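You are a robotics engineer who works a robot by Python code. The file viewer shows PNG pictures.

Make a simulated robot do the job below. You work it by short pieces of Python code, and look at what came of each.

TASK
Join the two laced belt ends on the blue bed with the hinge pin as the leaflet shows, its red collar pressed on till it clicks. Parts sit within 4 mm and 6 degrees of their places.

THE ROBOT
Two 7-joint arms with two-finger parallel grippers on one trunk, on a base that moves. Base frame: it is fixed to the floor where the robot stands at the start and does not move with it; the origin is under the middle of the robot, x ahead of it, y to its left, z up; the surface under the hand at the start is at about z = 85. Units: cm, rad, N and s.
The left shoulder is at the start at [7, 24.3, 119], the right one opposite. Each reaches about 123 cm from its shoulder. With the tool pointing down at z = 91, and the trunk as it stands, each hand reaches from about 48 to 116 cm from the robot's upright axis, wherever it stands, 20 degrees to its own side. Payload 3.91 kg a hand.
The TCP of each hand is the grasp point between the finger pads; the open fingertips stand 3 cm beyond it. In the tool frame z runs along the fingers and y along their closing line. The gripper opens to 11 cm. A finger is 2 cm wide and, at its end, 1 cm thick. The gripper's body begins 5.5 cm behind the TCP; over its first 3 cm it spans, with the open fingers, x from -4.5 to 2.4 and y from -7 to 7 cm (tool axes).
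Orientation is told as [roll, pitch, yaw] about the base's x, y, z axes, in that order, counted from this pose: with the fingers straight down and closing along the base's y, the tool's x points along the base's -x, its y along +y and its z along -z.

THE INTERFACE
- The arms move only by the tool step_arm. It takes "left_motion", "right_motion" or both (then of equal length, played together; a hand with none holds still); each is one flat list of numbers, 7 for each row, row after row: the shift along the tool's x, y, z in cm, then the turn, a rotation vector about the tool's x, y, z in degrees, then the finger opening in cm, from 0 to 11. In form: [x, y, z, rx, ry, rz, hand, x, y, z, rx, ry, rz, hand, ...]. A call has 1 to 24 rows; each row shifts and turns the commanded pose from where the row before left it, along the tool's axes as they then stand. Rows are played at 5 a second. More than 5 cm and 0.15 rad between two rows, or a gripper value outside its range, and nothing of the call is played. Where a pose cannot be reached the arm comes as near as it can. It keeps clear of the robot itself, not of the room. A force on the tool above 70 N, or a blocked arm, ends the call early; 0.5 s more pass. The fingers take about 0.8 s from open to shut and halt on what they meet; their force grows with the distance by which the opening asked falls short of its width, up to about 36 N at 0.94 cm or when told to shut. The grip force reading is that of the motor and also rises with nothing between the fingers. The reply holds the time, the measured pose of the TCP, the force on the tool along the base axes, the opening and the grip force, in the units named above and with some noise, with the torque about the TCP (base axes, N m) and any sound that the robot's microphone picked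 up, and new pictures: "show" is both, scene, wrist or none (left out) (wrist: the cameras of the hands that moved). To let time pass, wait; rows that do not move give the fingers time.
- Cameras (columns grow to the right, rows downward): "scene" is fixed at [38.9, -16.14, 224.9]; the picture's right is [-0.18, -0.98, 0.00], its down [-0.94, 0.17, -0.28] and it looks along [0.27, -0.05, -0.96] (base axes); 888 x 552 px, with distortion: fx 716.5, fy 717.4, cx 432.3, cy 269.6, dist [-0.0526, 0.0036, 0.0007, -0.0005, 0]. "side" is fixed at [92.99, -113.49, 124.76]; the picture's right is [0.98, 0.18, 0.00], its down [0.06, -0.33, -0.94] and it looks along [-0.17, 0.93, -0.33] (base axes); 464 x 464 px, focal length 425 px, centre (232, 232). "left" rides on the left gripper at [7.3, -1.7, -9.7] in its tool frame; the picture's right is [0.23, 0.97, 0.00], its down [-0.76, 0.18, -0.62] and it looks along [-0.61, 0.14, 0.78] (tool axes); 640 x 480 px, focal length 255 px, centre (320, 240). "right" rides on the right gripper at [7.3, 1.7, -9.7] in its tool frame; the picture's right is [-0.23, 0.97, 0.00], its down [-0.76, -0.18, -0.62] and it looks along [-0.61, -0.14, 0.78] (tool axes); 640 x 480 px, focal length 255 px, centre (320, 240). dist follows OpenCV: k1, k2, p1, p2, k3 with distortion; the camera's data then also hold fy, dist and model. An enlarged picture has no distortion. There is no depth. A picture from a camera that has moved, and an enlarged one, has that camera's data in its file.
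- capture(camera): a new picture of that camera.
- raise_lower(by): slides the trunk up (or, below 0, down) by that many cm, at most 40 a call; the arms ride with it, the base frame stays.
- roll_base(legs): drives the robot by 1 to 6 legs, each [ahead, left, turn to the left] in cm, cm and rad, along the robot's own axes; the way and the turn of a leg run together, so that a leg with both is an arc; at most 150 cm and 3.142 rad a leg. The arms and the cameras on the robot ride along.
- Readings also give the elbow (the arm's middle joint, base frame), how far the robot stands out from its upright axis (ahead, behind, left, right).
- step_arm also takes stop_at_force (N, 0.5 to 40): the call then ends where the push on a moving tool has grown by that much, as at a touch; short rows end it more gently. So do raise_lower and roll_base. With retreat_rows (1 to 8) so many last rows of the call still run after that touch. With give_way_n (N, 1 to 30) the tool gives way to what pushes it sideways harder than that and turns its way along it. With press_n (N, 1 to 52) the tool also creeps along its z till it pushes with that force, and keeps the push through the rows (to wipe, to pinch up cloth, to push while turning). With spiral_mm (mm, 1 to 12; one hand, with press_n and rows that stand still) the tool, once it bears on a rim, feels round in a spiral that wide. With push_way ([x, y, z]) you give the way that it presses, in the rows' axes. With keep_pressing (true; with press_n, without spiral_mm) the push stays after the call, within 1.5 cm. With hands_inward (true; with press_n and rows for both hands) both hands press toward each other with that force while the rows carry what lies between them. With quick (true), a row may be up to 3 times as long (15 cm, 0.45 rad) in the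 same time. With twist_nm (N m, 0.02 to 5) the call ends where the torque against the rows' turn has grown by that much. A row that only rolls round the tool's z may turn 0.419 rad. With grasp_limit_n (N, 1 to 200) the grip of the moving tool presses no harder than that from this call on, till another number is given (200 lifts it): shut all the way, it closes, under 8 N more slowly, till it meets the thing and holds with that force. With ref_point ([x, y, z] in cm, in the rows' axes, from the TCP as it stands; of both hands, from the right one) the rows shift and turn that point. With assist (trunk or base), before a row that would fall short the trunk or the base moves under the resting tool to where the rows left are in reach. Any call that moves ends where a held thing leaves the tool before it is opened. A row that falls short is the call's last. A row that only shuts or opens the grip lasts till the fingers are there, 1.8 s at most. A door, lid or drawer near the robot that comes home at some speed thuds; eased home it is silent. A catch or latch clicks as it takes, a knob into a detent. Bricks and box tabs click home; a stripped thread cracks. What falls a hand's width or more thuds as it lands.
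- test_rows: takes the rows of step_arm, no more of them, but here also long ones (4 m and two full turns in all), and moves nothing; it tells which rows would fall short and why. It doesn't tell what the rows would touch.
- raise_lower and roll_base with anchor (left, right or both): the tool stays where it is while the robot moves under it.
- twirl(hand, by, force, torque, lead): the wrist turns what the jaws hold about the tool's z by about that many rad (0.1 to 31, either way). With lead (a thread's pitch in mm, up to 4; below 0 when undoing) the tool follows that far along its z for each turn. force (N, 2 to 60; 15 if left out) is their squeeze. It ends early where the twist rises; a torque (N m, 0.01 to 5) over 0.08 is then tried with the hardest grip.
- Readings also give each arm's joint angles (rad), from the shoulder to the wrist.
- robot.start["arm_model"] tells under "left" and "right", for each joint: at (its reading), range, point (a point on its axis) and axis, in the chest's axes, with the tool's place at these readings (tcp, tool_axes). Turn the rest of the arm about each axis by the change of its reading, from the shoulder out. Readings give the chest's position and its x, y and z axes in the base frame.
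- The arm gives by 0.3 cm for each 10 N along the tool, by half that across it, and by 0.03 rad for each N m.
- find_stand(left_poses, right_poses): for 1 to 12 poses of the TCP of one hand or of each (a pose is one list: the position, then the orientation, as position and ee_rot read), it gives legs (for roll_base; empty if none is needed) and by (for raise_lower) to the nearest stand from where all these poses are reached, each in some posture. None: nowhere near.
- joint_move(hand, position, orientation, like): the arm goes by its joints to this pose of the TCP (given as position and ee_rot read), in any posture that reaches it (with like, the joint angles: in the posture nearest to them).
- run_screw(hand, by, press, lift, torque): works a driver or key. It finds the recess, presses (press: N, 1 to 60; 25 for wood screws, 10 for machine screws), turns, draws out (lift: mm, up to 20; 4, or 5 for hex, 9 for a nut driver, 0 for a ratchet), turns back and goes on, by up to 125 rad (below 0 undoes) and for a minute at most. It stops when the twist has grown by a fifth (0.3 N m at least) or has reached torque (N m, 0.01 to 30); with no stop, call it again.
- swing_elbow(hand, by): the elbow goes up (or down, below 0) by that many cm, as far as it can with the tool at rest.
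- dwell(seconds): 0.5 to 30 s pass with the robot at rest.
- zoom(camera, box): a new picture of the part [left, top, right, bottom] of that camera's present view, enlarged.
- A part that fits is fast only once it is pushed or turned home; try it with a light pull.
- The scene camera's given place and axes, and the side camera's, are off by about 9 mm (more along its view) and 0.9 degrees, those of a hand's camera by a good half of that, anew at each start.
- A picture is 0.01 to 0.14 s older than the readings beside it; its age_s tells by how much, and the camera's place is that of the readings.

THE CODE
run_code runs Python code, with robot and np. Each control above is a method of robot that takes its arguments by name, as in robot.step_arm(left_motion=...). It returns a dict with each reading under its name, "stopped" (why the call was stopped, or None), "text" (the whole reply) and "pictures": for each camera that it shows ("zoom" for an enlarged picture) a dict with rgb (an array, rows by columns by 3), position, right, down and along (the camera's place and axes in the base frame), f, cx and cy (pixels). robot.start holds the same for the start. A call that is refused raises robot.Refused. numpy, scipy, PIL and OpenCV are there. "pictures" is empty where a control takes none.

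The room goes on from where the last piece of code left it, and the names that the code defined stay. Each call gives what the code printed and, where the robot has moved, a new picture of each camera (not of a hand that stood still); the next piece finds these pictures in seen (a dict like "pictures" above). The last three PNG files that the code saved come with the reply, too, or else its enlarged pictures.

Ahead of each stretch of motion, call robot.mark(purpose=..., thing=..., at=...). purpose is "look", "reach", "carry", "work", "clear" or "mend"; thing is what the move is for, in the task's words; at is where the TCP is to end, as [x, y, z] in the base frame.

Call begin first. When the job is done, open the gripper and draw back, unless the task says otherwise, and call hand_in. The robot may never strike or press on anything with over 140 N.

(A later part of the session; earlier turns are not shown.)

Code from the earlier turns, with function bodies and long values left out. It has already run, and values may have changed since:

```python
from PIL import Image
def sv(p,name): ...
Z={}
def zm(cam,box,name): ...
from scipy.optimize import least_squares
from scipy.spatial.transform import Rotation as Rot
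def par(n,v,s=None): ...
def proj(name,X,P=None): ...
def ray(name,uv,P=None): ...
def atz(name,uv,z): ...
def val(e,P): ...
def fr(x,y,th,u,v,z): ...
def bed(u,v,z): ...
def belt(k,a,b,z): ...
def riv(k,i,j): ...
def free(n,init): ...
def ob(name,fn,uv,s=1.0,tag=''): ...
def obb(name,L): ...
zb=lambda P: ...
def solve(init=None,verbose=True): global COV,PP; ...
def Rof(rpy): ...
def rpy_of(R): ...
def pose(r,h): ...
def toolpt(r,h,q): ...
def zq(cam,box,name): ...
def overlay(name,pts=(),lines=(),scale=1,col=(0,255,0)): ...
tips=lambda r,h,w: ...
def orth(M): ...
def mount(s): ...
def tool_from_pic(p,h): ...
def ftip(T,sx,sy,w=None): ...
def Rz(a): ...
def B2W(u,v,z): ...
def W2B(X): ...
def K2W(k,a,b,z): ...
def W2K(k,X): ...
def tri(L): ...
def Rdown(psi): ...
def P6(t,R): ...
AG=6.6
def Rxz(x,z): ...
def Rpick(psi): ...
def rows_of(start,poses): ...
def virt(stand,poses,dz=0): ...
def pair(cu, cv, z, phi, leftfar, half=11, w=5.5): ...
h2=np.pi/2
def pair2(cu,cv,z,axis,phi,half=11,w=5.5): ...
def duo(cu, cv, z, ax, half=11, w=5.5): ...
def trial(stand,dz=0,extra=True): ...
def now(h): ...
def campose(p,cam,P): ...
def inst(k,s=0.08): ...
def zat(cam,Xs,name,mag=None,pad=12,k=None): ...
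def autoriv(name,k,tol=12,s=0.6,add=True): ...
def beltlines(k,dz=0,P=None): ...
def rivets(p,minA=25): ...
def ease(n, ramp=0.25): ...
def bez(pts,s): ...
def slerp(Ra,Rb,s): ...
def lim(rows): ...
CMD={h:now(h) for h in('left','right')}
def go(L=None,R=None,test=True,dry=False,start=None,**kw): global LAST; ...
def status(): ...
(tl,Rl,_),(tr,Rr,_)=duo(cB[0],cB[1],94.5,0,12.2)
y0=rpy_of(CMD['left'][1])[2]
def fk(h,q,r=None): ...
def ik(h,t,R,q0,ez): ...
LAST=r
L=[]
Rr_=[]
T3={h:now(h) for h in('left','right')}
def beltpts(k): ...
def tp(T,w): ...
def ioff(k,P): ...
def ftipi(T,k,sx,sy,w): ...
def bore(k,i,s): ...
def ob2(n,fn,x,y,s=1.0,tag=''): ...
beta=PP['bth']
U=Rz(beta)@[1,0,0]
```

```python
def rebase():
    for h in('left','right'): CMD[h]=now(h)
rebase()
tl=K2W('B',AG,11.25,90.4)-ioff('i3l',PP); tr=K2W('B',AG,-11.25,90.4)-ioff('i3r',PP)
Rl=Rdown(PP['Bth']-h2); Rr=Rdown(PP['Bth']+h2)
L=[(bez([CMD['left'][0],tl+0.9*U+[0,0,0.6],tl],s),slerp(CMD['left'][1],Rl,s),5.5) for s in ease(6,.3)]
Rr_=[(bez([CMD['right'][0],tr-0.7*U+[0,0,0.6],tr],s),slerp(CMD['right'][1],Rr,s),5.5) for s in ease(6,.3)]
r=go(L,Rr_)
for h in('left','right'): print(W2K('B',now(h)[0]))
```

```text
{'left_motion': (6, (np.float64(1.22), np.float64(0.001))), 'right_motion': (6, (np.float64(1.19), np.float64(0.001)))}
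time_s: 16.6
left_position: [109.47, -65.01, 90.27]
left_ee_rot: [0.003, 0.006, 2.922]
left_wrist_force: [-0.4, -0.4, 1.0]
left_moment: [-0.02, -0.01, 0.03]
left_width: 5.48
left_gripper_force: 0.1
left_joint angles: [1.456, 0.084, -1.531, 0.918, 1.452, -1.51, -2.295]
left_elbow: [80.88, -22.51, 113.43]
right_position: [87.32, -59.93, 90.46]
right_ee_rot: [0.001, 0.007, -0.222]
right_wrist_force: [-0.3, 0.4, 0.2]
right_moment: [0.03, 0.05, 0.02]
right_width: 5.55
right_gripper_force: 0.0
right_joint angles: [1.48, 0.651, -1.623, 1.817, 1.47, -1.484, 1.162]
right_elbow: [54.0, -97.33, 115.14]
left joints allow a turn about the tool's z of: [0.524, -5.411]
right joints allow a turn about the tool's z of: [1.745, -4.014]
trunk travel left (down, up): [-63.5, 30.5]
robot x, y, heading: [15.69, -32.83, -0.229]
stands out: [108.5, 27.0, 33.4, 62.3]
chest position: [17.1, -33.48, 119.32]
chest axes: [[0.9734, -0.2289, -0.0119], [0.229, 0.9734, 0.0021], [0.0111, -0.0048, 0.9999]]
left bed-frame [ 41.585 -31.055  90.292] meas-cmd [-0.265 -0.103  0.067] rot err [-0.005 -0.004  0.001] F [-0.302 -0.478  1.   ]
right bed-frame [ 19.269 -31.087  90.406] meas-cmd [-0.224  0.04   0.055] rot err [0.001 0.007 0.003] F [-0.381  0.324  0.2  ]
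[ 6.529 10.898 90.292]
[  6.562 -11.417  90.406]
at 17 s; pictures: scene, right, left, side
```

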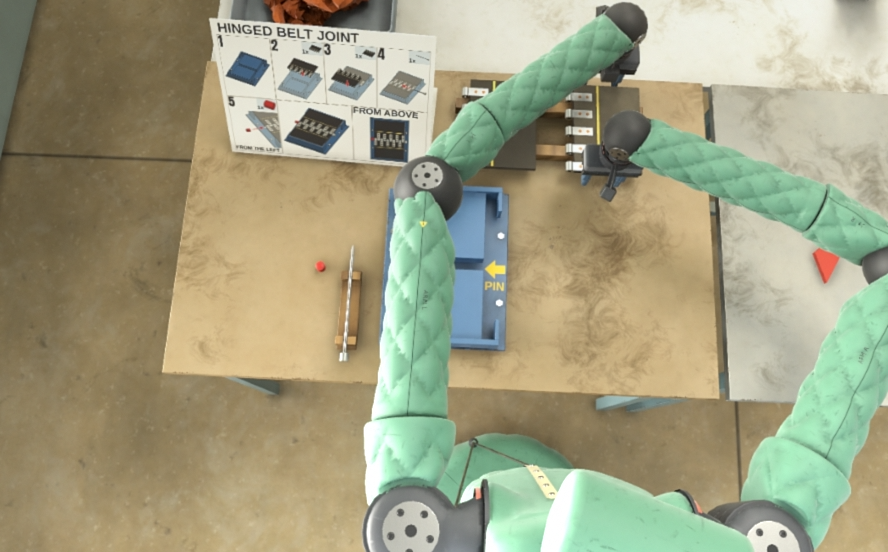

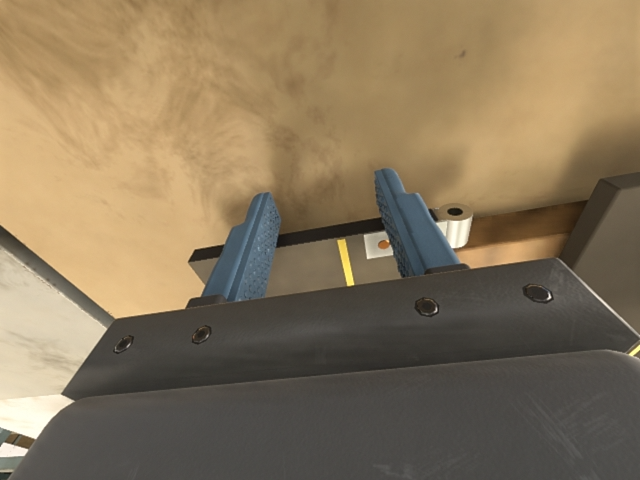

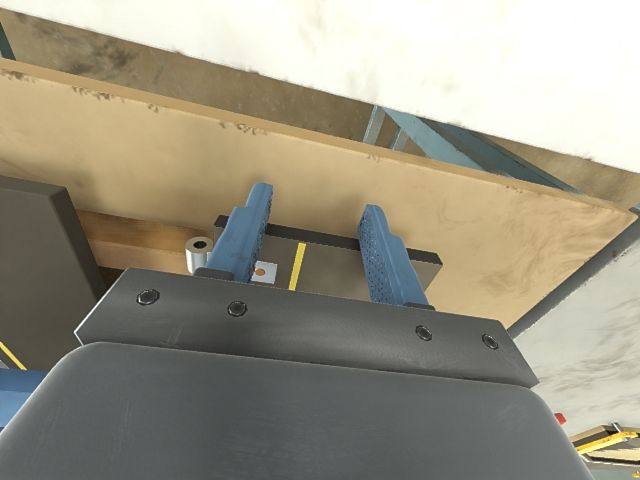

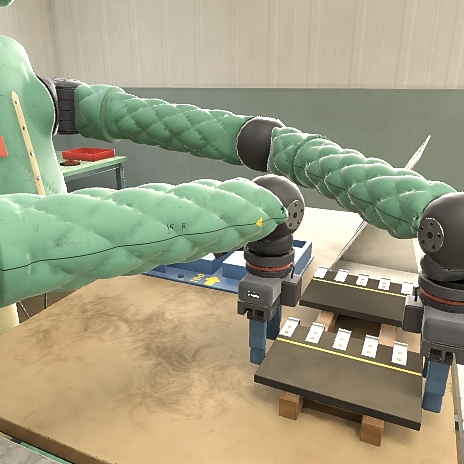

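```python
def bv(*a): return Rz(beta)@np.array(a,float)
CMD['left']=(CMD['left'][0]-bv(0.299,0.063,-0.184),Rot.from_rotvec(-bv(0.005,0.003,0)).as_matrix()@CMD['left'][1])
CMD['right']=(CMD['right'][0]-bv(0.275,0.041,-0.091),Rot.from_rotvec(-bv(-0.001,-0.002,0.002)).as_matrix()@CMD['right'][1])
robot.mark(purpose='carry',thing='first laced belt end',at=[float(x) for x in B2W(AG,-11,91)])
L=[(CMD['left'][0],CMD['left'][1],5.5)]*4
Rr_=[(CMD['right'][0]+0.4*U,CMD['right'][1],5.5)]*4
r=go(L,Rr_,test=False,hands_inward=True,press_n=18,ref_point=[-11.,0.,1.5])
for h in('left','right'): print(W2K('B',now(h)[0]))
```

```text
{'left_motion': (4, (np.float64(0.0), np.float64(0.0))), 'right_motion': (4, (np.float64(0.4), np.float64(0.0)))}
time_s: 17.6
left_position: [109.36, -64.82, 90.4]
left_ee_rot: [0.003, 0.014, 2.925]
left_wrist_force: [15.3, -4.9, -2.6]
left_mean force: [18.34, -5.88, -2.53]
left_moment: [-0.01, -0.25, 0.09]
left_width: 5.48
left_gripper_force: 0.0
left_joint angles: [1.454, 0.091, -1.531, 0.932, 1.443, -1.504, -2.286]
left_elbow: [80.78, -21.89, 113.22]
right_position: [88.03, -60.01, 90.59]
right_ee_rot: [0.002, 0.018, -0.219]
right_wrist_force: [-18.6, 3.3, 3.8]
right_mean force: [-21.92, 3.13, 4.34]
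right_moment: [0.08, 0.26, 0.11]
right_width: 5.55
right_gripper_force: 0.3
right_joint angles: [1.478, 0.644, -1.62, 1.798, 1.48, -1.491, 1.147]
right_elbow: [54.31, -97.05, 115.1]
left joints allow a turn about the tool's z of: [0.524, -5.411]
right joints allow a turn about the tool's z of: [1.92, -4.014]
trunk travel left (down, up): [-63.5, 30.5]
robot x, y, heading: [15.69, -32.83, -0.229]
stands out: [108.3, 27.0, 33.7, 62.0]
chest position: [17.05, -33.49, 119.33]
chest axes: [[0.9734, -0.229, -0.0116], [0.229, 0.9734, 0.0024], [0.0107, -0.0049, 0.9999]]
left bed-frame [ 41.603 -31.13   90.468] meas-cmd [ 0.053 -0.116  0.059] rot err [ 0.002 -0.012  0.004] F [16.004 -1.405 -2.6  ]
right bed-frame [ 19.774 -31.184  90.548] meas-cmd [ 0.155 -0.016  0.106] rot err [0.    0.015 0.008] F [-18.87   -0.884   3.8  ]
[ 6.604 10.916 90.468]
[  6.658 -10.913  90.548]
at 18 s; pictures: scene, right, side
```

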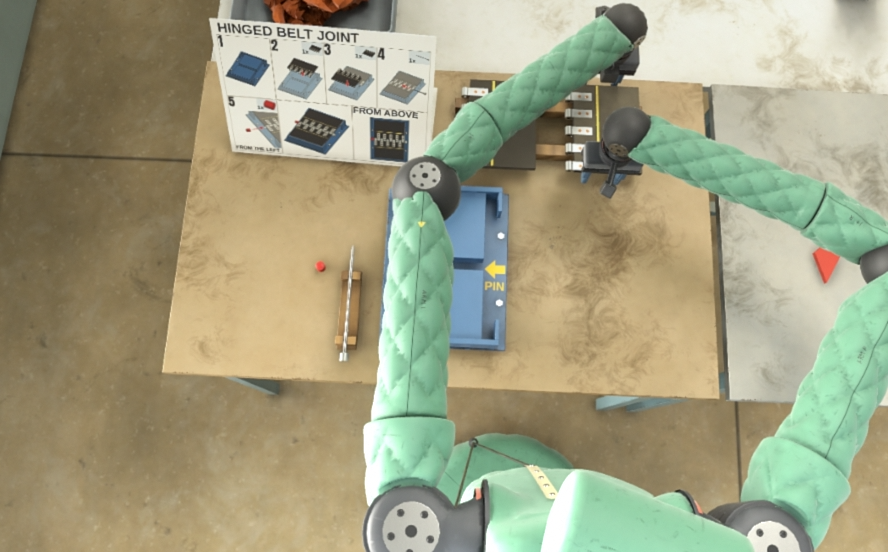

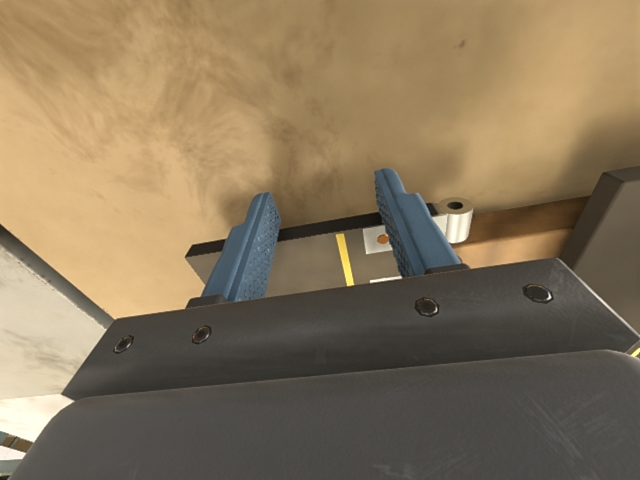

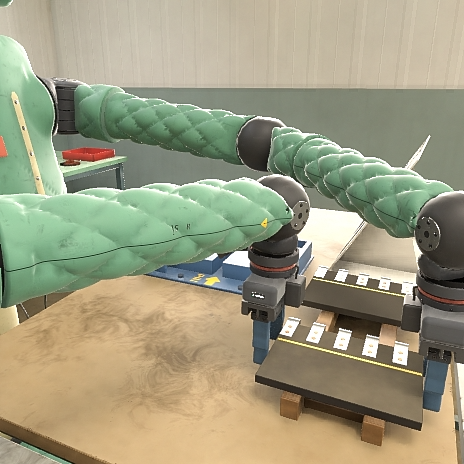

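```python
HOLD={}
def hold_init(ax):
    c=(CMD['left'][0]+CMD['right'][0])/2
    HOLD.update(c=W2B(c),ax=ax,half=np.linalg.norm(CMD['left'][0]-CMD['right'][0])/2)
def carry(path,press=18,test=True,w=5.5,**kw):
    # path: (u,v,z,ax) of the middle between the TCPs, in the bed frame
    global LAST
    c0=B2W(*HOLD['c']); a={}; tcp={}
    for h in('left','right'):
        t0,R_=CMD[h]
        a[h+'_motion']=rows_of((c0,R_),[(B2W(*p[:3]),Rz(p[3]-HOLD['ax'])@R_,w) for p in path])
        tcp[h]=[(B2W(*p[:3])+Rz(p[3]-HOLD['ax'])@(t0-c0),Rz(p[3]-HOLD['ax'])@R_,w) for p in path]
    b={h+'_motion':rows_of(CMD[h],tcp[h]) for h in tcp}; print({k:lim(v) for k,v in b.items()})
    if test:
        t=robot.test_rows(**b)
        if 'every row is in reach' not in t['text']: print(t['text']); return
    ref=CMD['right'][1].T@(c0-CMD['right'][0])
    r=robot.step_arm(**a,hands_inward=True,press_n=press,ref_point=[float(x) for x in ref],**kw); LAST=r
    if not r['stopped']:
        for h in tcp: CMD[h]=tcp[h][-1][:2]
        HOLD.update(c=np.array(path[-1][:3],float),ax=path[-1][3])
    print(r['text']); status(); return r
hold_init(0); c=HOLD['c'].copy(); print(HOLD); ZP=c[2]
r=carry([(c[0],c[1],c[2]+0.4,0),(c[0],c[1],c[2]+1.2,0),(c[0],c[1],c[2]+2.2,0),(c[0]-0.05,c[1]+0.1,c[2]+3.0,0.008),(c[0]-0.15,c[1]+0.25,c[2]+3.4,0.025)])
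```

```text
{'c': array([ 30.585, -31.091,  90.425]), 'ax': 0, 'half': np.float64(10.966224008405396)}
{'left_motion': (np.float64(1.0), np.float64(0.017)), 'right_motion': (np.float64(1.0), np.float64(0.017))}
time_s: 19.1
left_position: [109.28, -64.02, 93.78]
left_ee_rot: [0.005, 0.015, 2.948]
left_wrist_force: [17.7, -3.4, -3.7]
left_moment: [0.06, -0.3, -0.03]
left_width: 5.48
left_gripper_force: 0.0
left_joint angles: [1.48, 0.112, -1.506, 0.97, 1.449, -1.541, -2.248]
left_elbow: [81.03, -21.01, 114.74]
right_position: [87.73, -59.89, 93.75]
right_ee_rot: [0.001, 0.019, -0.196]
right_wrist_force: [-18.6, 3.7, -3.4]
right_moment: [-0.02, 0.3, -0.01]
right_width: 5.53
right_gripper_force: 0.8
right_joint angles: [1.504, 0.649, -1.593, 1.815, 1.508, -1.527, 1.133]
right_elbow: [54.05, -97.35, 116.13]
left joints allow a turn about the tool's z of: [0.698, -5.236]
right joints allow a turn about the tool's z of: [1.92, -4.014]
trunk travel left (down, up): [-63.5, 30.5]
robot x, y, heading: [15.69, -32.83, -0.23]
stands out: [108.0, 27.0, 35.1, 62.1]
chest position: [17.14, -33.38, 119.19]
chest axes: [[0.9733, -0.2292, -0.0122], [0.2292, 0.9734, 0.0017], [0.0115, -0.0045, 0.9999]]
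left bed-frame [ 41.274 -30.368  93.774] meas-cmd [-0.122  0.122 -0.034] rot err [ 0.001 -0.011  0.002] F [18.014  0.588 -3.7  ]
right bed-frame [ 19.585 -31.221  93.803] meas-cmd [ 0.111 -0.028 -0.038] rot err [-0.003  0.014  0.005] F [-18.958  -0.493  -3.4  ]
at 19 s; pictures: scene, right, left, side
```

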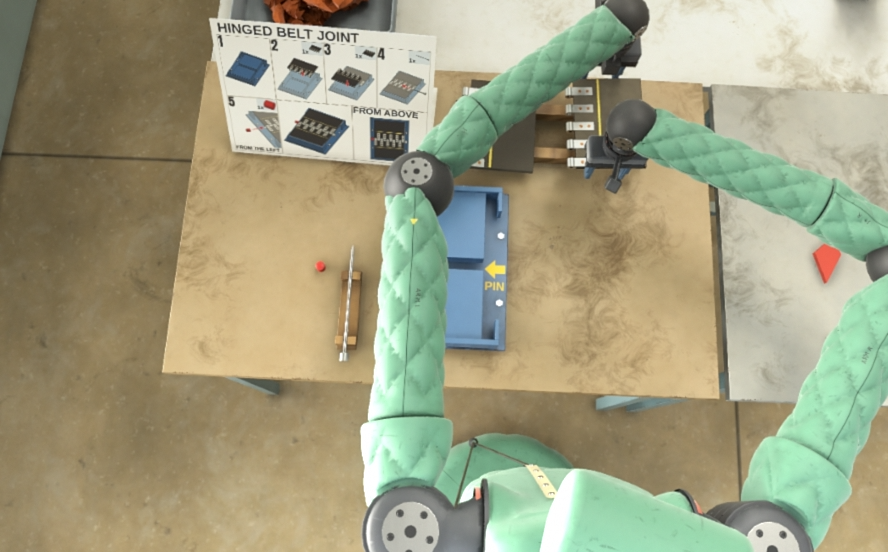

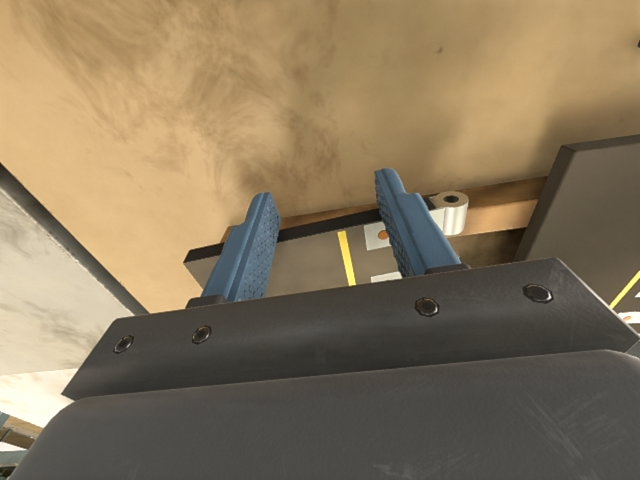

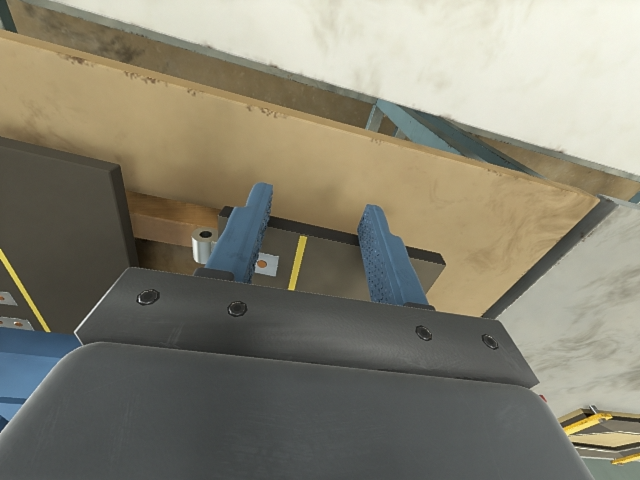

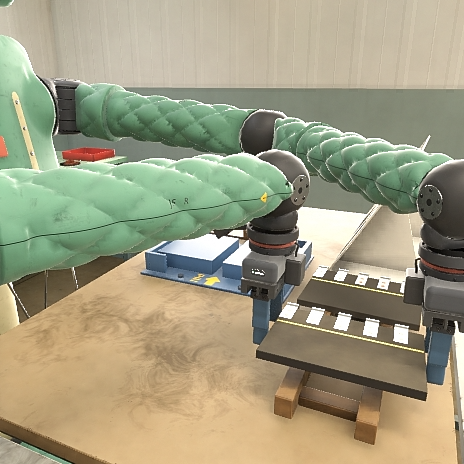

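```python
T4={h:now(h) for h in('left','right')}
zq('left',[180,140,460,350],'l4_B'); zq('right',[175,125,475,350],'r4_B'); zq('side',[245,250,440,450],'s4_B'); zq('scene',[440,60,660,195],'c4_B')
c0=B2W(*c); c1=B2W(*HOLD['c']); mv=lambda X: c1+Rz(HOLD['ax'])@(X-c0)
pts=[mv(X) for X in beltpts('B')]+beltpts('A')
Image.fromarray(np.hstack([overlay('l4_B',pts),overlay('r4_B',pts)])).save('a.png')
Image.fromarray(overlay('s4_B',pts,scale=2)).save('b.png')
Image.fromarray(overlay('c4_B',pts)).save('c.png')
```

```text
at 19 s; pictures: a.png, b.png, c.png
```

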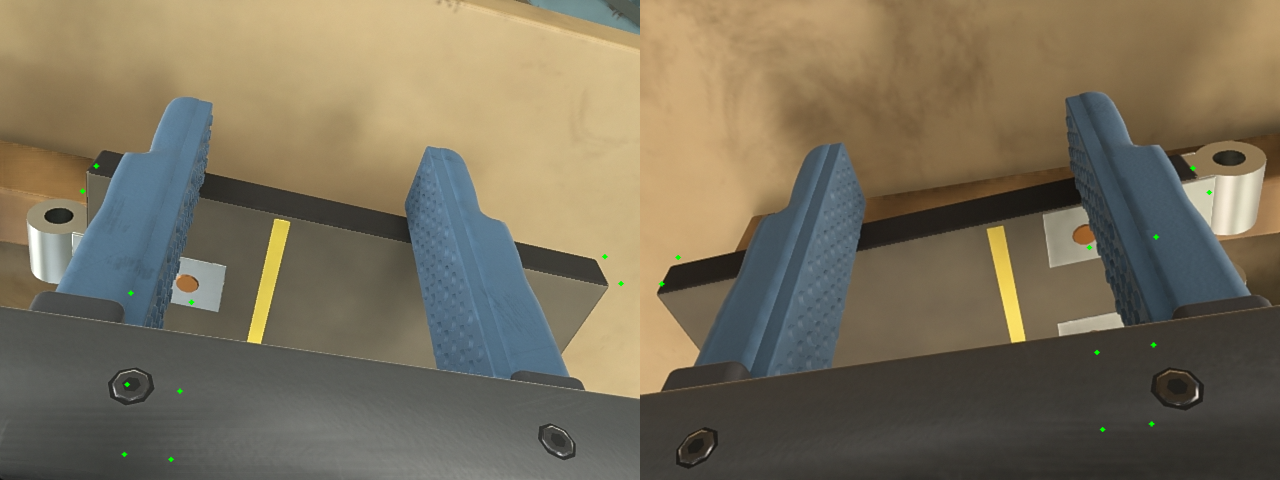

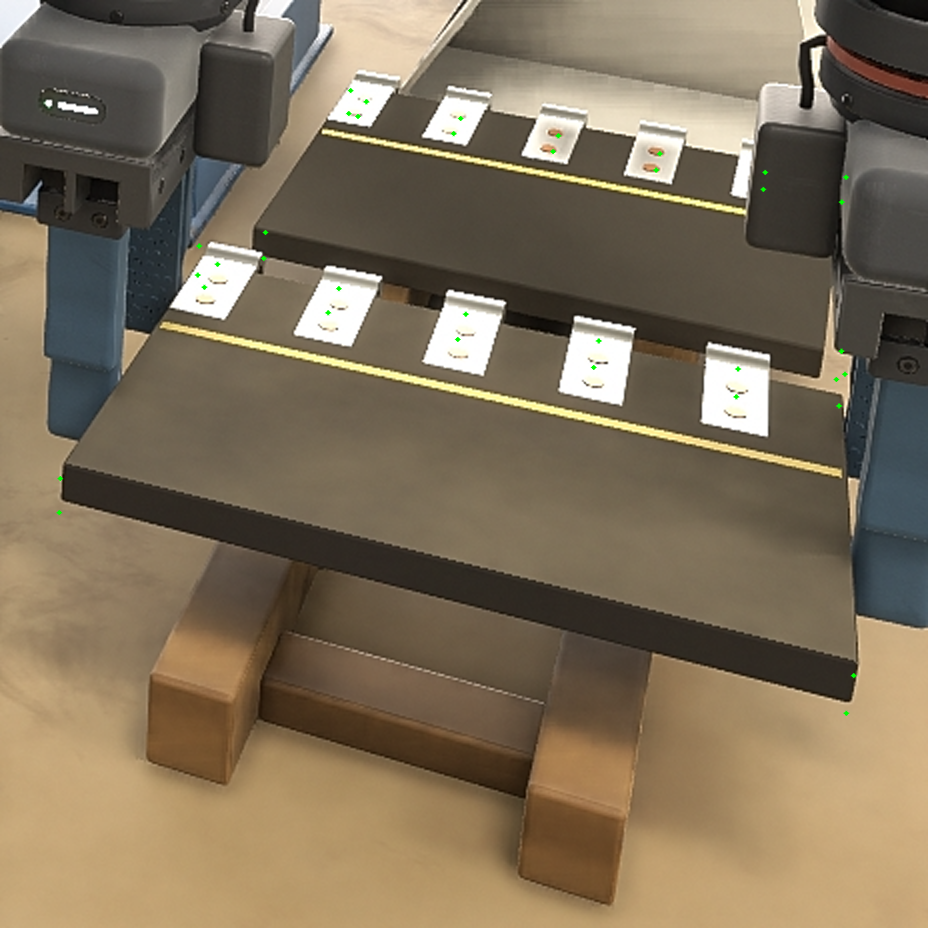

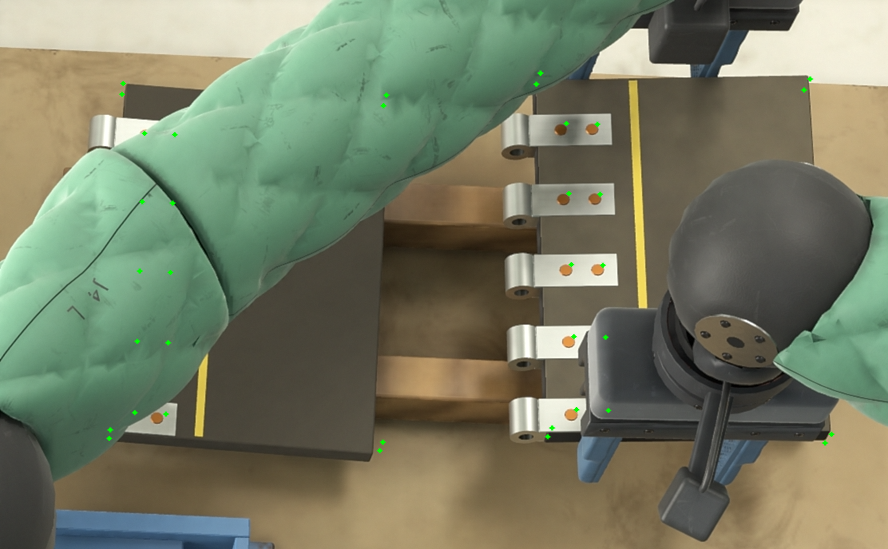

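```python
c1=HOLD['c'].copy(); a1=HOLD['ax']
ctrl=[c1,[10,-29,95.5],[6.6,-8,95.5],[6.6,0,93.8]]
def cpath(s): return (*bez(ctrl,s),a1+(h2-a1)*s)
r=carry([cpath(s) for s in(0.003,0.01,0.02,0.035)],press=24)
zq('left',[180,140,460,350],'l5_B'); zq('right',[175,125,475,350],'r5_B')
Image.fromarray(np.vstack([np.hstack([Z['l4_B']['rgb'],Z['r4_B']['rgb']]),np.hstack([Z['l5_B']['rgb'],Z['r5_B']['rgb']])])).save('a.png')
```

```text
{'left_motion': (np.float64(0.98), np.float64(0.023)), 'right_motion': (np.float64(0.87), np.float64(0.023))}
time_s: 20.5
left_position: [107.41, -62.98, 93.84]
left_ee_rot: [0.001, 0.019, 3.002]
left_wrist_force: [22.4, -4.4, -3.3]
left_moment: [0.19, -0.4, -0.02]
left_width: 5.48
left_gripper_force: 0.0
left_joint angles: [1.475, 0.157, -1.501, 1.068, 1.438, -1.552, -2.143]
left_elbow: [81.52, -18.49, 114.44]
right_position: [85.89, -59.86, 93.7]
right_ee_rot: [0.004, 0.021, -0.143]
right_wrist_force: [-23.1, 3.9, -2.7]
right_moment: [-0.14, 0.36, 0.27]
right_width: 5.53
right_gripper_force: 0.8
right_joint angles: [1.501, 0.672, -1.59, 1.864, 1.506, -1.529, 1.105]
right_elbow: [53.33, -98.29, 115.93]
left joints allow a turn about the tool's z of: [0.698, -5.236]
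right joints allow a turn about the tool's z of: [1.92, -4.014]
trunk travel left (down, up): [-63.5, 30.5]
robot x, y, heading: [15.69, -32.83, -0.229]
stands out: [105.9, 27.0, 37.5, 63.1]
chest position: [17.15, -33.43, 119.17]
chest axes: [[0.9734, -0.2289, -0.0124], [0.2289, 0.9734, 0.0022], [0.0116, -0.005, 0.9999]]
left bed-frame [ 39.28  -29.603  93.935] meas-cmd [ 0.004  0.033 -0.043] rot err [ 0.006 -0.014  0.003] F [22.819  0.649 -3.3  ]
right bed-frame [ 17.658 -31.357  93.687] meas-cmd [ 0.233  0.165 -0.324] rot err [0.001 0.014 0.004] F [-23.391  -1.291  -2.7  ]
at 21 s; pictures: scene, right, left, side, a.png
```

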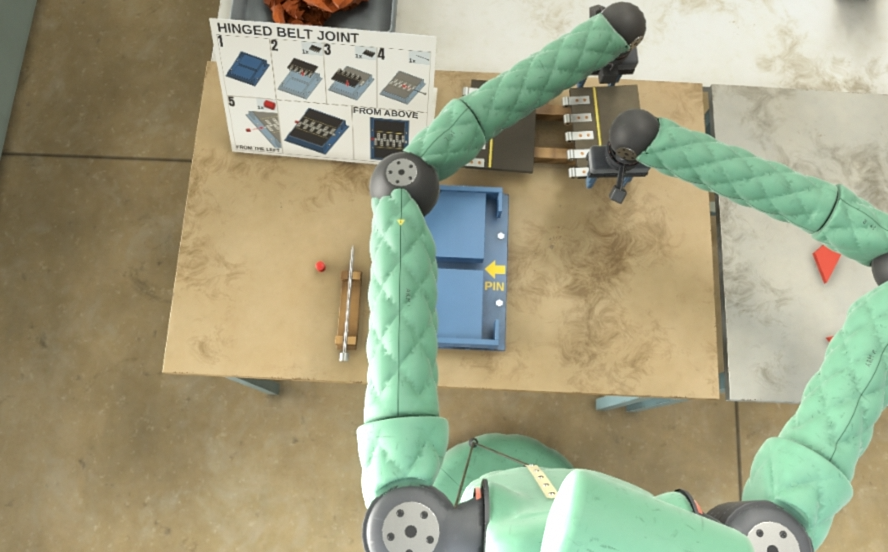

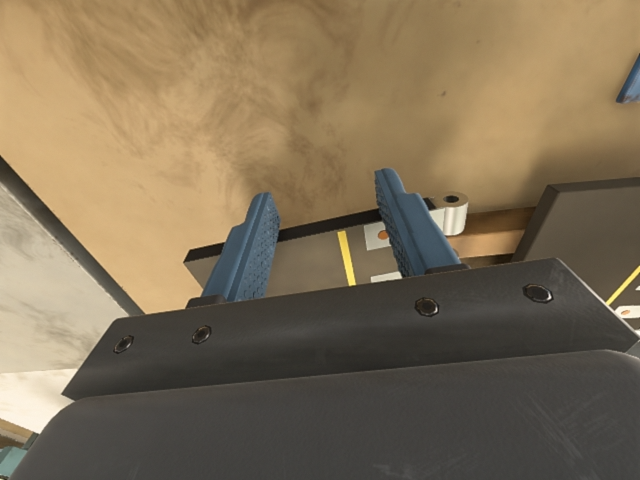

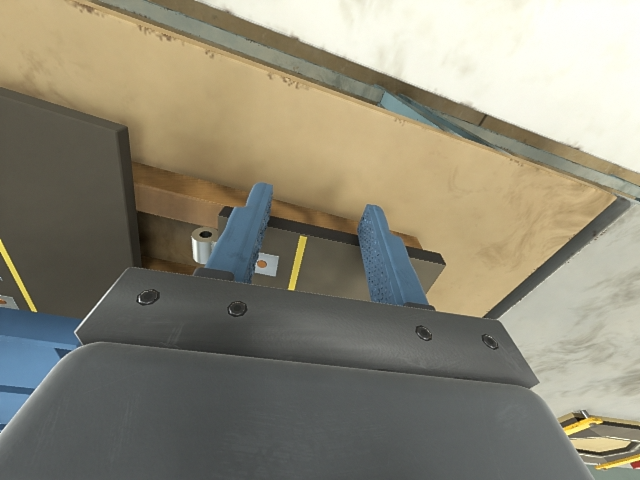

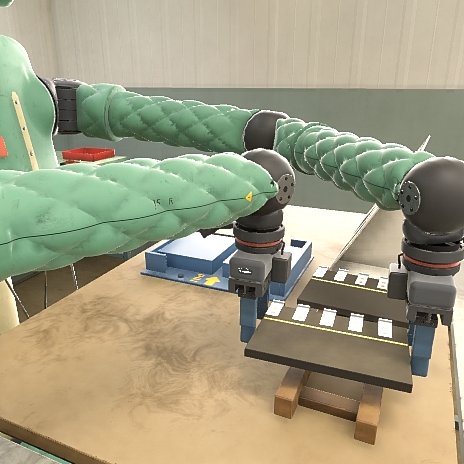

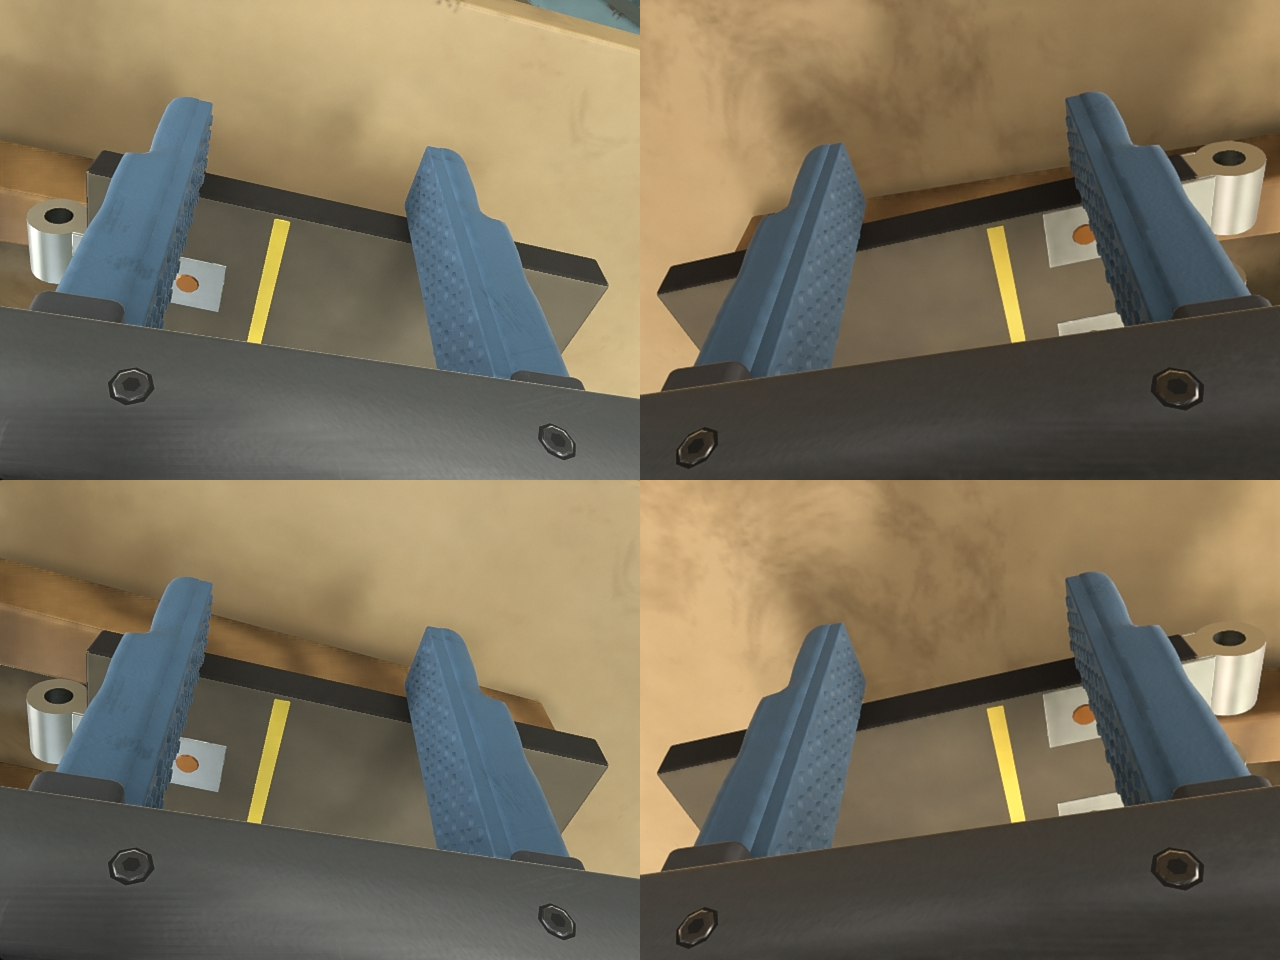

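```python
def bl(a,b,top): return np.array([val(a,PP),val(b,PP),PP['th']/2*(1 if top else -1)])
def rl(i,j): return np.array([PP['ar1'] if j==0 else PP['ar2'],PP['b0']+i*PP['pit'],PP['th']/2+PP['dzr']])
def ol(i,s): return np.array([0,PP['b0']+i*PP['pit']+s*PP['kw'],0])
def fitpose(obs,t0,R0_):
    def f(x):
        R=R0_@Rot.from_rotvec(x[3:]).as_matrix()
        return np.concatenate([proj(n,t0+x[:3]+R@q)-np.array(uv) for n,q,uv in obs])
    S=least_squares(f,np.zeros(6),loss='soft_l1',f_scale=2); print('fit rms',np.sqrt((S.fun**2).mean()))
    return t0+S.x[:3],R0_@Rot.from_rotvec(S.x[3:]).as_matrix()
def heldobs(nl,nr): return [(nl,bl('a0','Wh',0),(102,150)),(nl,bl('a0','Wh',1),(87,171)),(nl,bl('a1','Wh',0),(596,259)),(nl,bl('a1','Wh',1),(609,287)),(nl,rl(4,1),(187,283.5)),(nl,ol(4,1),(58.5,216))],[(nr,bl('a0','-Wh',0),(541,154)),(nr,bl('a0','-Wh',1),(557,177)),(nr,bl('a1','-Wh',0),(30,266)),(nr,bl('a1','-Wh',1),(17,294)),(nr,rl(0,1),(445.5,234)),(nr,ol(0,-1),(589,158))]
oL,oR=heldobs('l5_B','r5_B')
Ri=Rz(PP['Bth']+HOLD['ax']); ti=B2W(*HOLD['c'])-Ri@[AG,0,1.5]
for o in(oL,oR,oL+oR):
    t,R=fitpose(o,ti,Ri); print(Ri.T@(t-B2W(*HOLD['c'])),np.degrees(Rot.from_matrix(Ri.T@R).as_rotvec()))
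```

```text
fit rms 0.4550876007504827
[-6.664  0.076 -2.647] [ 0.188 -3.86  -0.047]
fit rms 0.5922031228726634
[-6.663  0.21  -3.01 ] [-2.534 -4.173 -0.08 ]
fit rms 1.4334833503926245
[-6.665  0.144 -2.513] [-0.27  -3.871 -0.015]
at 21 s; pictures: none, as the robot has not moved
```

```python
def Rh(ax,pit=0,rol=0): return Rz(beta+ax)@Rot.from_euler('x',pit).as_matrix()@Rot.from_euler('y',rol).as_matrix()
def carry(path,press=24,test=True,w=5.5,**kw):
    # path: (u,v,z,ax,pitch,roll) of the middle between the TCPs, in the bed frame; pitch is about the line right->left hand
    global LAST
    c0=B2W(*HOLD['c']); a={}; tcp={}; Q0=Rh(HOLD['ax'],HOLD.get('pit',0),HOLD.get('rol',0))
    path=[tuple(p)+(0,)*(6-len(p)) for p in path]
    for h in('left','right'):
        t0,R_=CMD[h]
        a[h+'_motion']=rows_of((c0,R_),[(B2W(*p[:3]),Rh(*p[3:])@Q0.T@R_,w) for p in path])
        tcp[h]=[(B2W(*p[:3])+Rh(*p[3:])@Q0.T@(t0-c0),Rh(*p[3:])@Q0.T@R_,w) for p in path]
    b={h+'_motion':rows_of(CMD[h],tcp[h]) for h in tcp}; print({k:lim(v) for k,v in b.items()})
    if test:
        t=robot.test_rows(**b)
        if 'every row is in reach' not in t['text']: print(t['text']); return
    ref=CMD['right'][1].T@(c0-CMD['right'][0])
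    r=robot.step_arm(**a,hands_inward=True,press_n=press,ref_point=[float(x) for x in ref],**kw); LAST=r
    if not r['stopped']:
        for h in tcp: CMD[h]=tcp[h][-1][:2]
        HOLD.update(c=np.array(path[-1][:3],float),ax=path[-1][3],pit=path[-1][4],rol=path[-1][5])
    print(r['text']); status(); return r
c1=HOLD['c'].copy(); a1=HOLD['ax']
ctrl=[c1,[10,-29,96],[6.8,-8,96],[6.8,-0.1,93.8]]
r=carry([(*bez(ctrl,s),a1+(h2-a1)*s,np.radians(3.87)*min(1,2*s)) for s in ease(22,.3)])
```

```text
{'left_motion': (np.float64(3.47), np.float64(0.087)), 'right_motion': (np.float64(1.99), np.float64(0.087))}
time_s: 25.3
left_position: [81.86, -23.13, 93.81]
left_ee_rot: [-0.06, 0.002, -1.794]
left_wrist_force: [0.2, -0.8, 0.0]
left_moment: [0.0, 0.01, -0.03]
left_width: 5.48
left_gripper_force: 0.0
left_joint angles: [1.285, 1.007, -1.356, 2.166, 1.471, -1.656, -0.419]
left_elbow: [68.24, 24.62, 110.9]
right_position: [83.59, -31.63, 93.62]
right_ee_rot: [0.072, 0.0, 1.344]
right_wrist_force: [0.0, 0.0, -0.5]
right_moment: [-0.01, 0.03, 0.01]
right_width: 5.51
right_gripper_force: 0.0
right_joint angles: [1.461, 0.236, -1.56, 1.765, 1.524, -1.576, -0.047]
right_elbow: [66.62, -79.06, 113.44]
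left joints allow a turn about the tool's z of: [2.443, -2.793]
right joints allow a turn about the tool's z of: [1.92, -2.793]
trunk travel left (down, up): [-63.5, 30.5]
robot x, y, heading: [15.69, -32.83, -0.229]
stands out: [72.3, 27.0, 76.8, 39.3]
chest position: [16.97, -32.81, 119.3]
chest axes: [[0.9734, -0.229, -0.0099], [0.229, 0.9734, -0.0032], [0.0104, 0.0009, 0.9999]]
left bed-frame [ 5.498  3.562 93.802] meas-cmd [-1.224 -7.304  0.013] rot err [ 0.    -0.003  0.   ] F [ 0.372 -0.736  0.   ]
right bed-frame [ 9.312 -4.373 93.636] meas-cmd [ 2.434  6.693 -0.175] rot err [ 0.001  0.003 -0.004] F [ 0.   0.  -0.5]
at 25 s; pictures: scene, right, left, side
```

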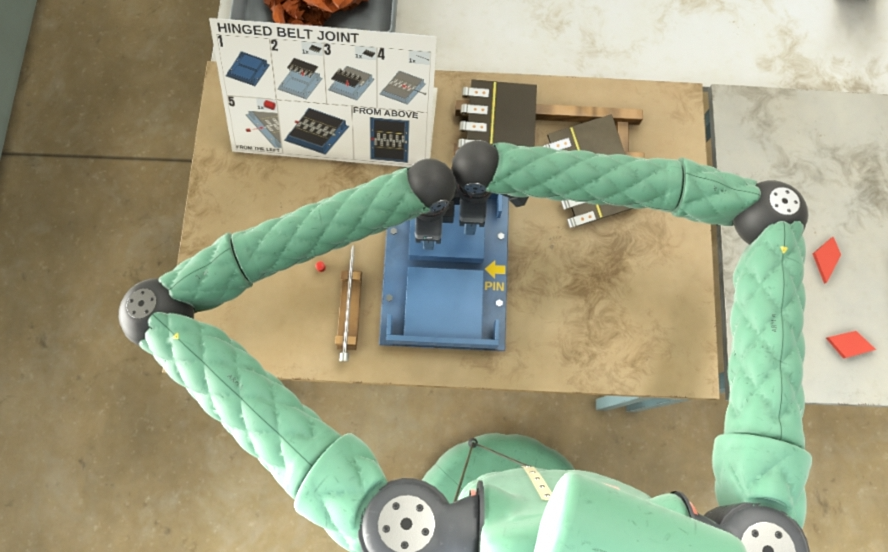

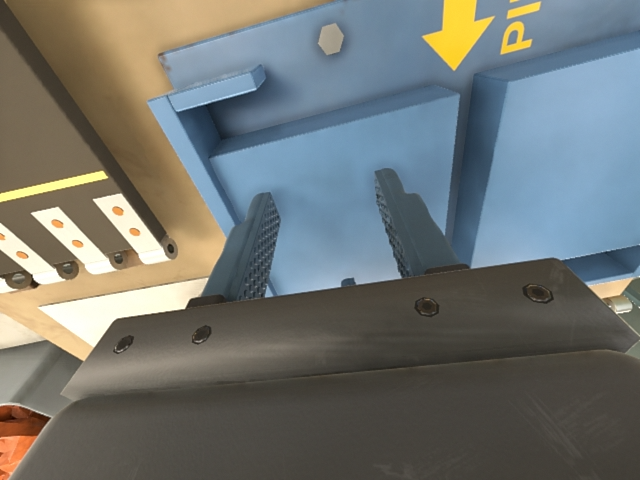

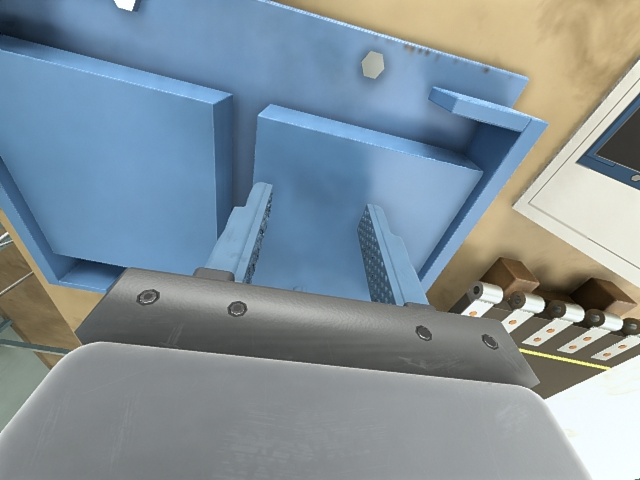

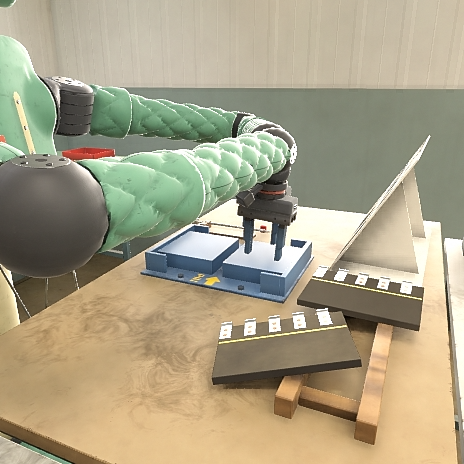

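```python
zq('side',[200,270,380,450],'s6_B'); zq('scene',[505,100,695,235],'c6_B'); zq('scene',[430,70,570,160],'c6_A'); zq('side',[290,245,430,385],'s6_A')
T6={h:now(h) for h in('left','right')}
zq('left',[0,0,640,480],'l6')['_inst']=inst('i6l'); zq('right',[0,0,640,480],'r6')['_inst']=inst('i6r')
zq('left',[180,0,580,300],'l6_bed')['_inst']='i6l'; zq('right',[120,0,520,300],'r6_bed')['_inst']='i6r'
zq('left',[440,240,640,390],'l6_A')['_inst']='i6l'; zq('right',[0,150,200,300],'r6_A')['_inst']='i6r'
Image.fromarray(overlay('s6_B',scale=2)).save('a.png'); sv(Z['c6_B'],'b.png')
sv(zq('scene',[380,120,560,260],'c6_H'),'c.png')
print(rivets(Z['s6_B'],8)); print(rivets(Z['c6_B']))
```

```text
[(30.56233766233766, 28.006493506493506, 385), (418.08620689655174, 22.189655172413794, 29), (414.26666666666665, 31.066666666666666, 30), (334.3, 109.2, 10), (255.14102564102564, 129.39743589743588, 39), (191.56976744186048, 137.9418604651163, 43), (257.2142857142857, 141.52380952380952, 42), (128.76315789473685, 146.52631578947367, 38), (192.27083333333334, 150.22916666666666, 48), (66.6891891891892, 155.1216216216216, 37), (128.1818181818182, 158.95454545454547, 44), (64.65384615384616, 167.57692307692307, 39), (37.07142857142857, 170.85714285714286, 14)]
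[(301.08620689655174, 179.1551724137931, 116), (271.44871794871796, 188.66239316239316, 117), (399.44214876033055, 474.5330578512397, 121), (369.6639344262295, 484.07377049180326, 122), (470.525, 491.05, 40)]
at 25 s; pictures: a.png, b.png, c.png
```

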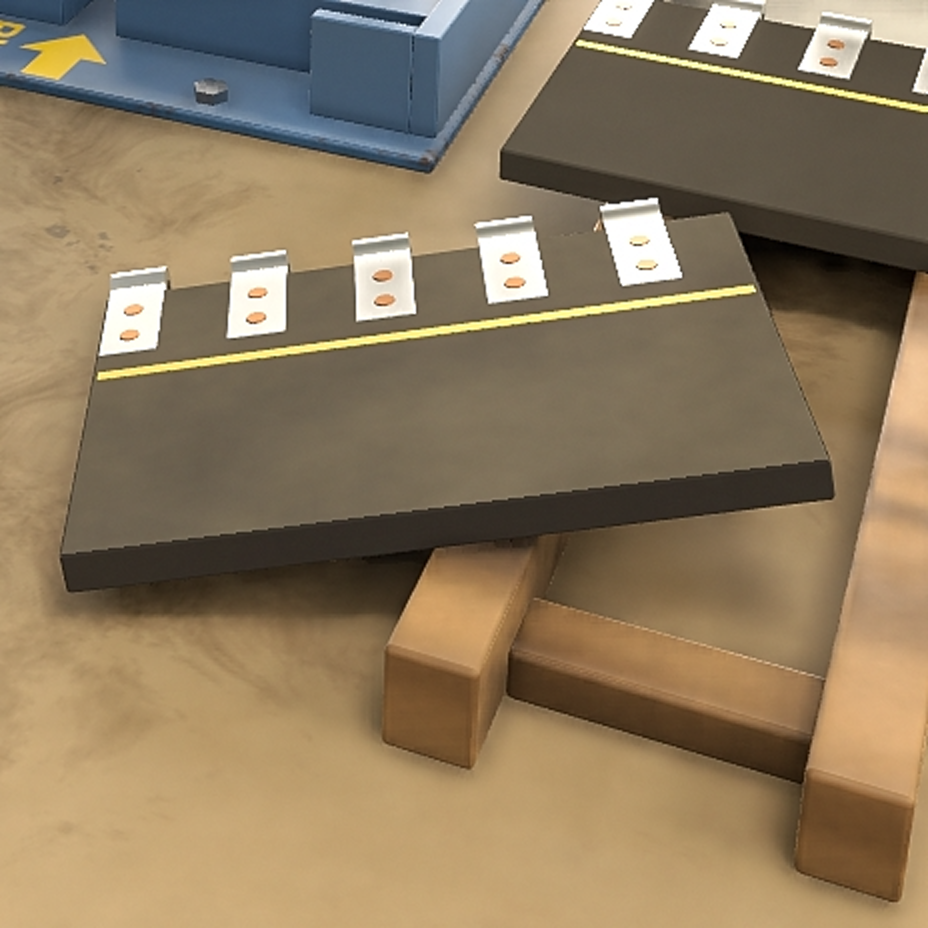

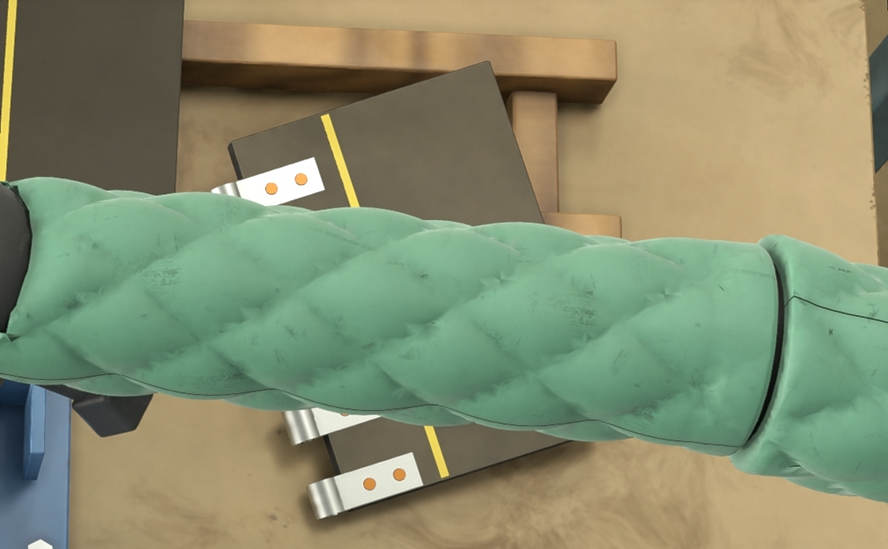

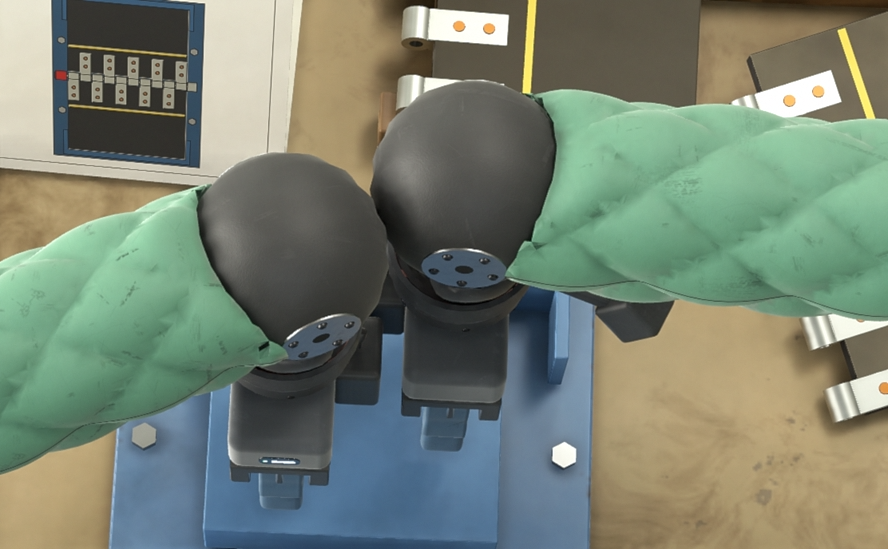

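```python
sB=[(0,0,66.69,155.12),(0,1,64.65,167.58),(1,0,128.76,146.53),(1,1,128.18,158.95),(2,0,191.57,137.94),(2,1,192.27,150.23),(3,0,255.14,129.4),(3,1,257.21,141.52),(4,0,319.7,120.4),(4,1,323.3,132.7)]
oS=[('s6_B',rl(i,j),(x,y)) for i,j,x,y in sB]+[('s6_B',bl(a,b,t),(x/2,y/2)) for a,b,t,x,y in[('a1','-Wh',1,60,555),('a1','-Wh',0,67,592),('a1','Wh',1,831,459),('a1','Wh',0,835,498),('a0','Wh',1,729,212)]]
oC=[('c6_B',rl(4,1),(301.09,179.16)),('c6_B',rl(4,0),(271.45,188.66)),('c6_B',rl(0,1),(399.44,474.53)),('c6_B',rl(0,0),(369.66,484.07)),('c6_B',bl('a1','Wh',1),(489,60)),('c6_B',bl('a0','Wh',1),(233,142))]
Ri=Rz(PP['Bth']+0.33)@Rot.from_euler('x',0.25).as_matrix(); ti=B2W(19,-22,88)
for o in(oS,oS+oC):
    tB,RB=fitpose(o,ti,Ri); print(W2B(tB),np.degrees(Rot.from_matrix(Rz(-beta+h2)@RB).as_euler('ZXY')))
for a in('a0','a1'):
    for b in('Wh','-Wh'): print(a,b,W2B(tB+RB@bl(a,b,1)),W2B(tB+RB@bl(a,b,0)))
for uv in[(616,41),(616,76),(186,22),(186,56),(621,216)]: print('rail',W2B(atz('c6_B',uv,88.3)))
bp=[bed(su+u,sv_+v,z)(PP) for su in('','-') for sv_ in('','-') for u,v,z in[('Lo','Wo','hw'),('Lc','Wo','hw'),('Lc','Wi','hw'),('g','Wb','hb'),('g','Wb','hp'),('ub','vb','hbo'),('Lp','Wp','hp')]]
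Image.fromarray(overlay('l6_bed',bp,scale=2)).save('a.png');Image.fromarray(overlay('r6_bed',bp,scale=2)).save('b.png')
Image.fromarray(np.hstack([overlay('l6_A',beltpts('A')),overlay('r6_A',beltpts('A'))])).save('c.png')
for n in('c6_A','s6_A','l6_A','r6_A'): autoriv(n,'A',add=False,tol=18 if n[0]!='s' else 6)
```

```text
fit rms 0.2894671798274114
[ 18.973 -22.556  87.75 ] [20.797 11.22  -4.553]
fit rms 0.5003466380818136
[ 18.943 -22.44   87.684] [20.769 11.246 -4.45 ]
a0 Wh [ 28.275 -19.921  90.236] [ 28.506 -19.925  89.158]
a0 -Wh [ 10.058 -26.83   86.362] [ 10.288 -26.834  85.284]
a1 Wh [ 33.021 -33.031  91.3  ] [ 33.252 -33.035  90.222]
a1 -Wh [ 14.803 -39.94   87.426] [ 15.034 -39.944  86.348]
rail [ 36.054 -40.459  88.3  ]
rail [ 34.023 -40.399  88.3  ]
rail [ 36.041 -17.827  88.3  ]
rail [ 34.065 -17.846  88.3  ]
rail [ 26.053 -40.424  88.3  ]
c6_A A 6 [-2.009  3.645] [3.093 0.933]
s6_A A 4 [-2.99  -1.835] [0.447 0.222]
l6_A A 8 [-10.574  -7.248] [2.962 3.972]
r6_A A 0 None None
at 25 s; pictures: a.png, b.png, c.png
```

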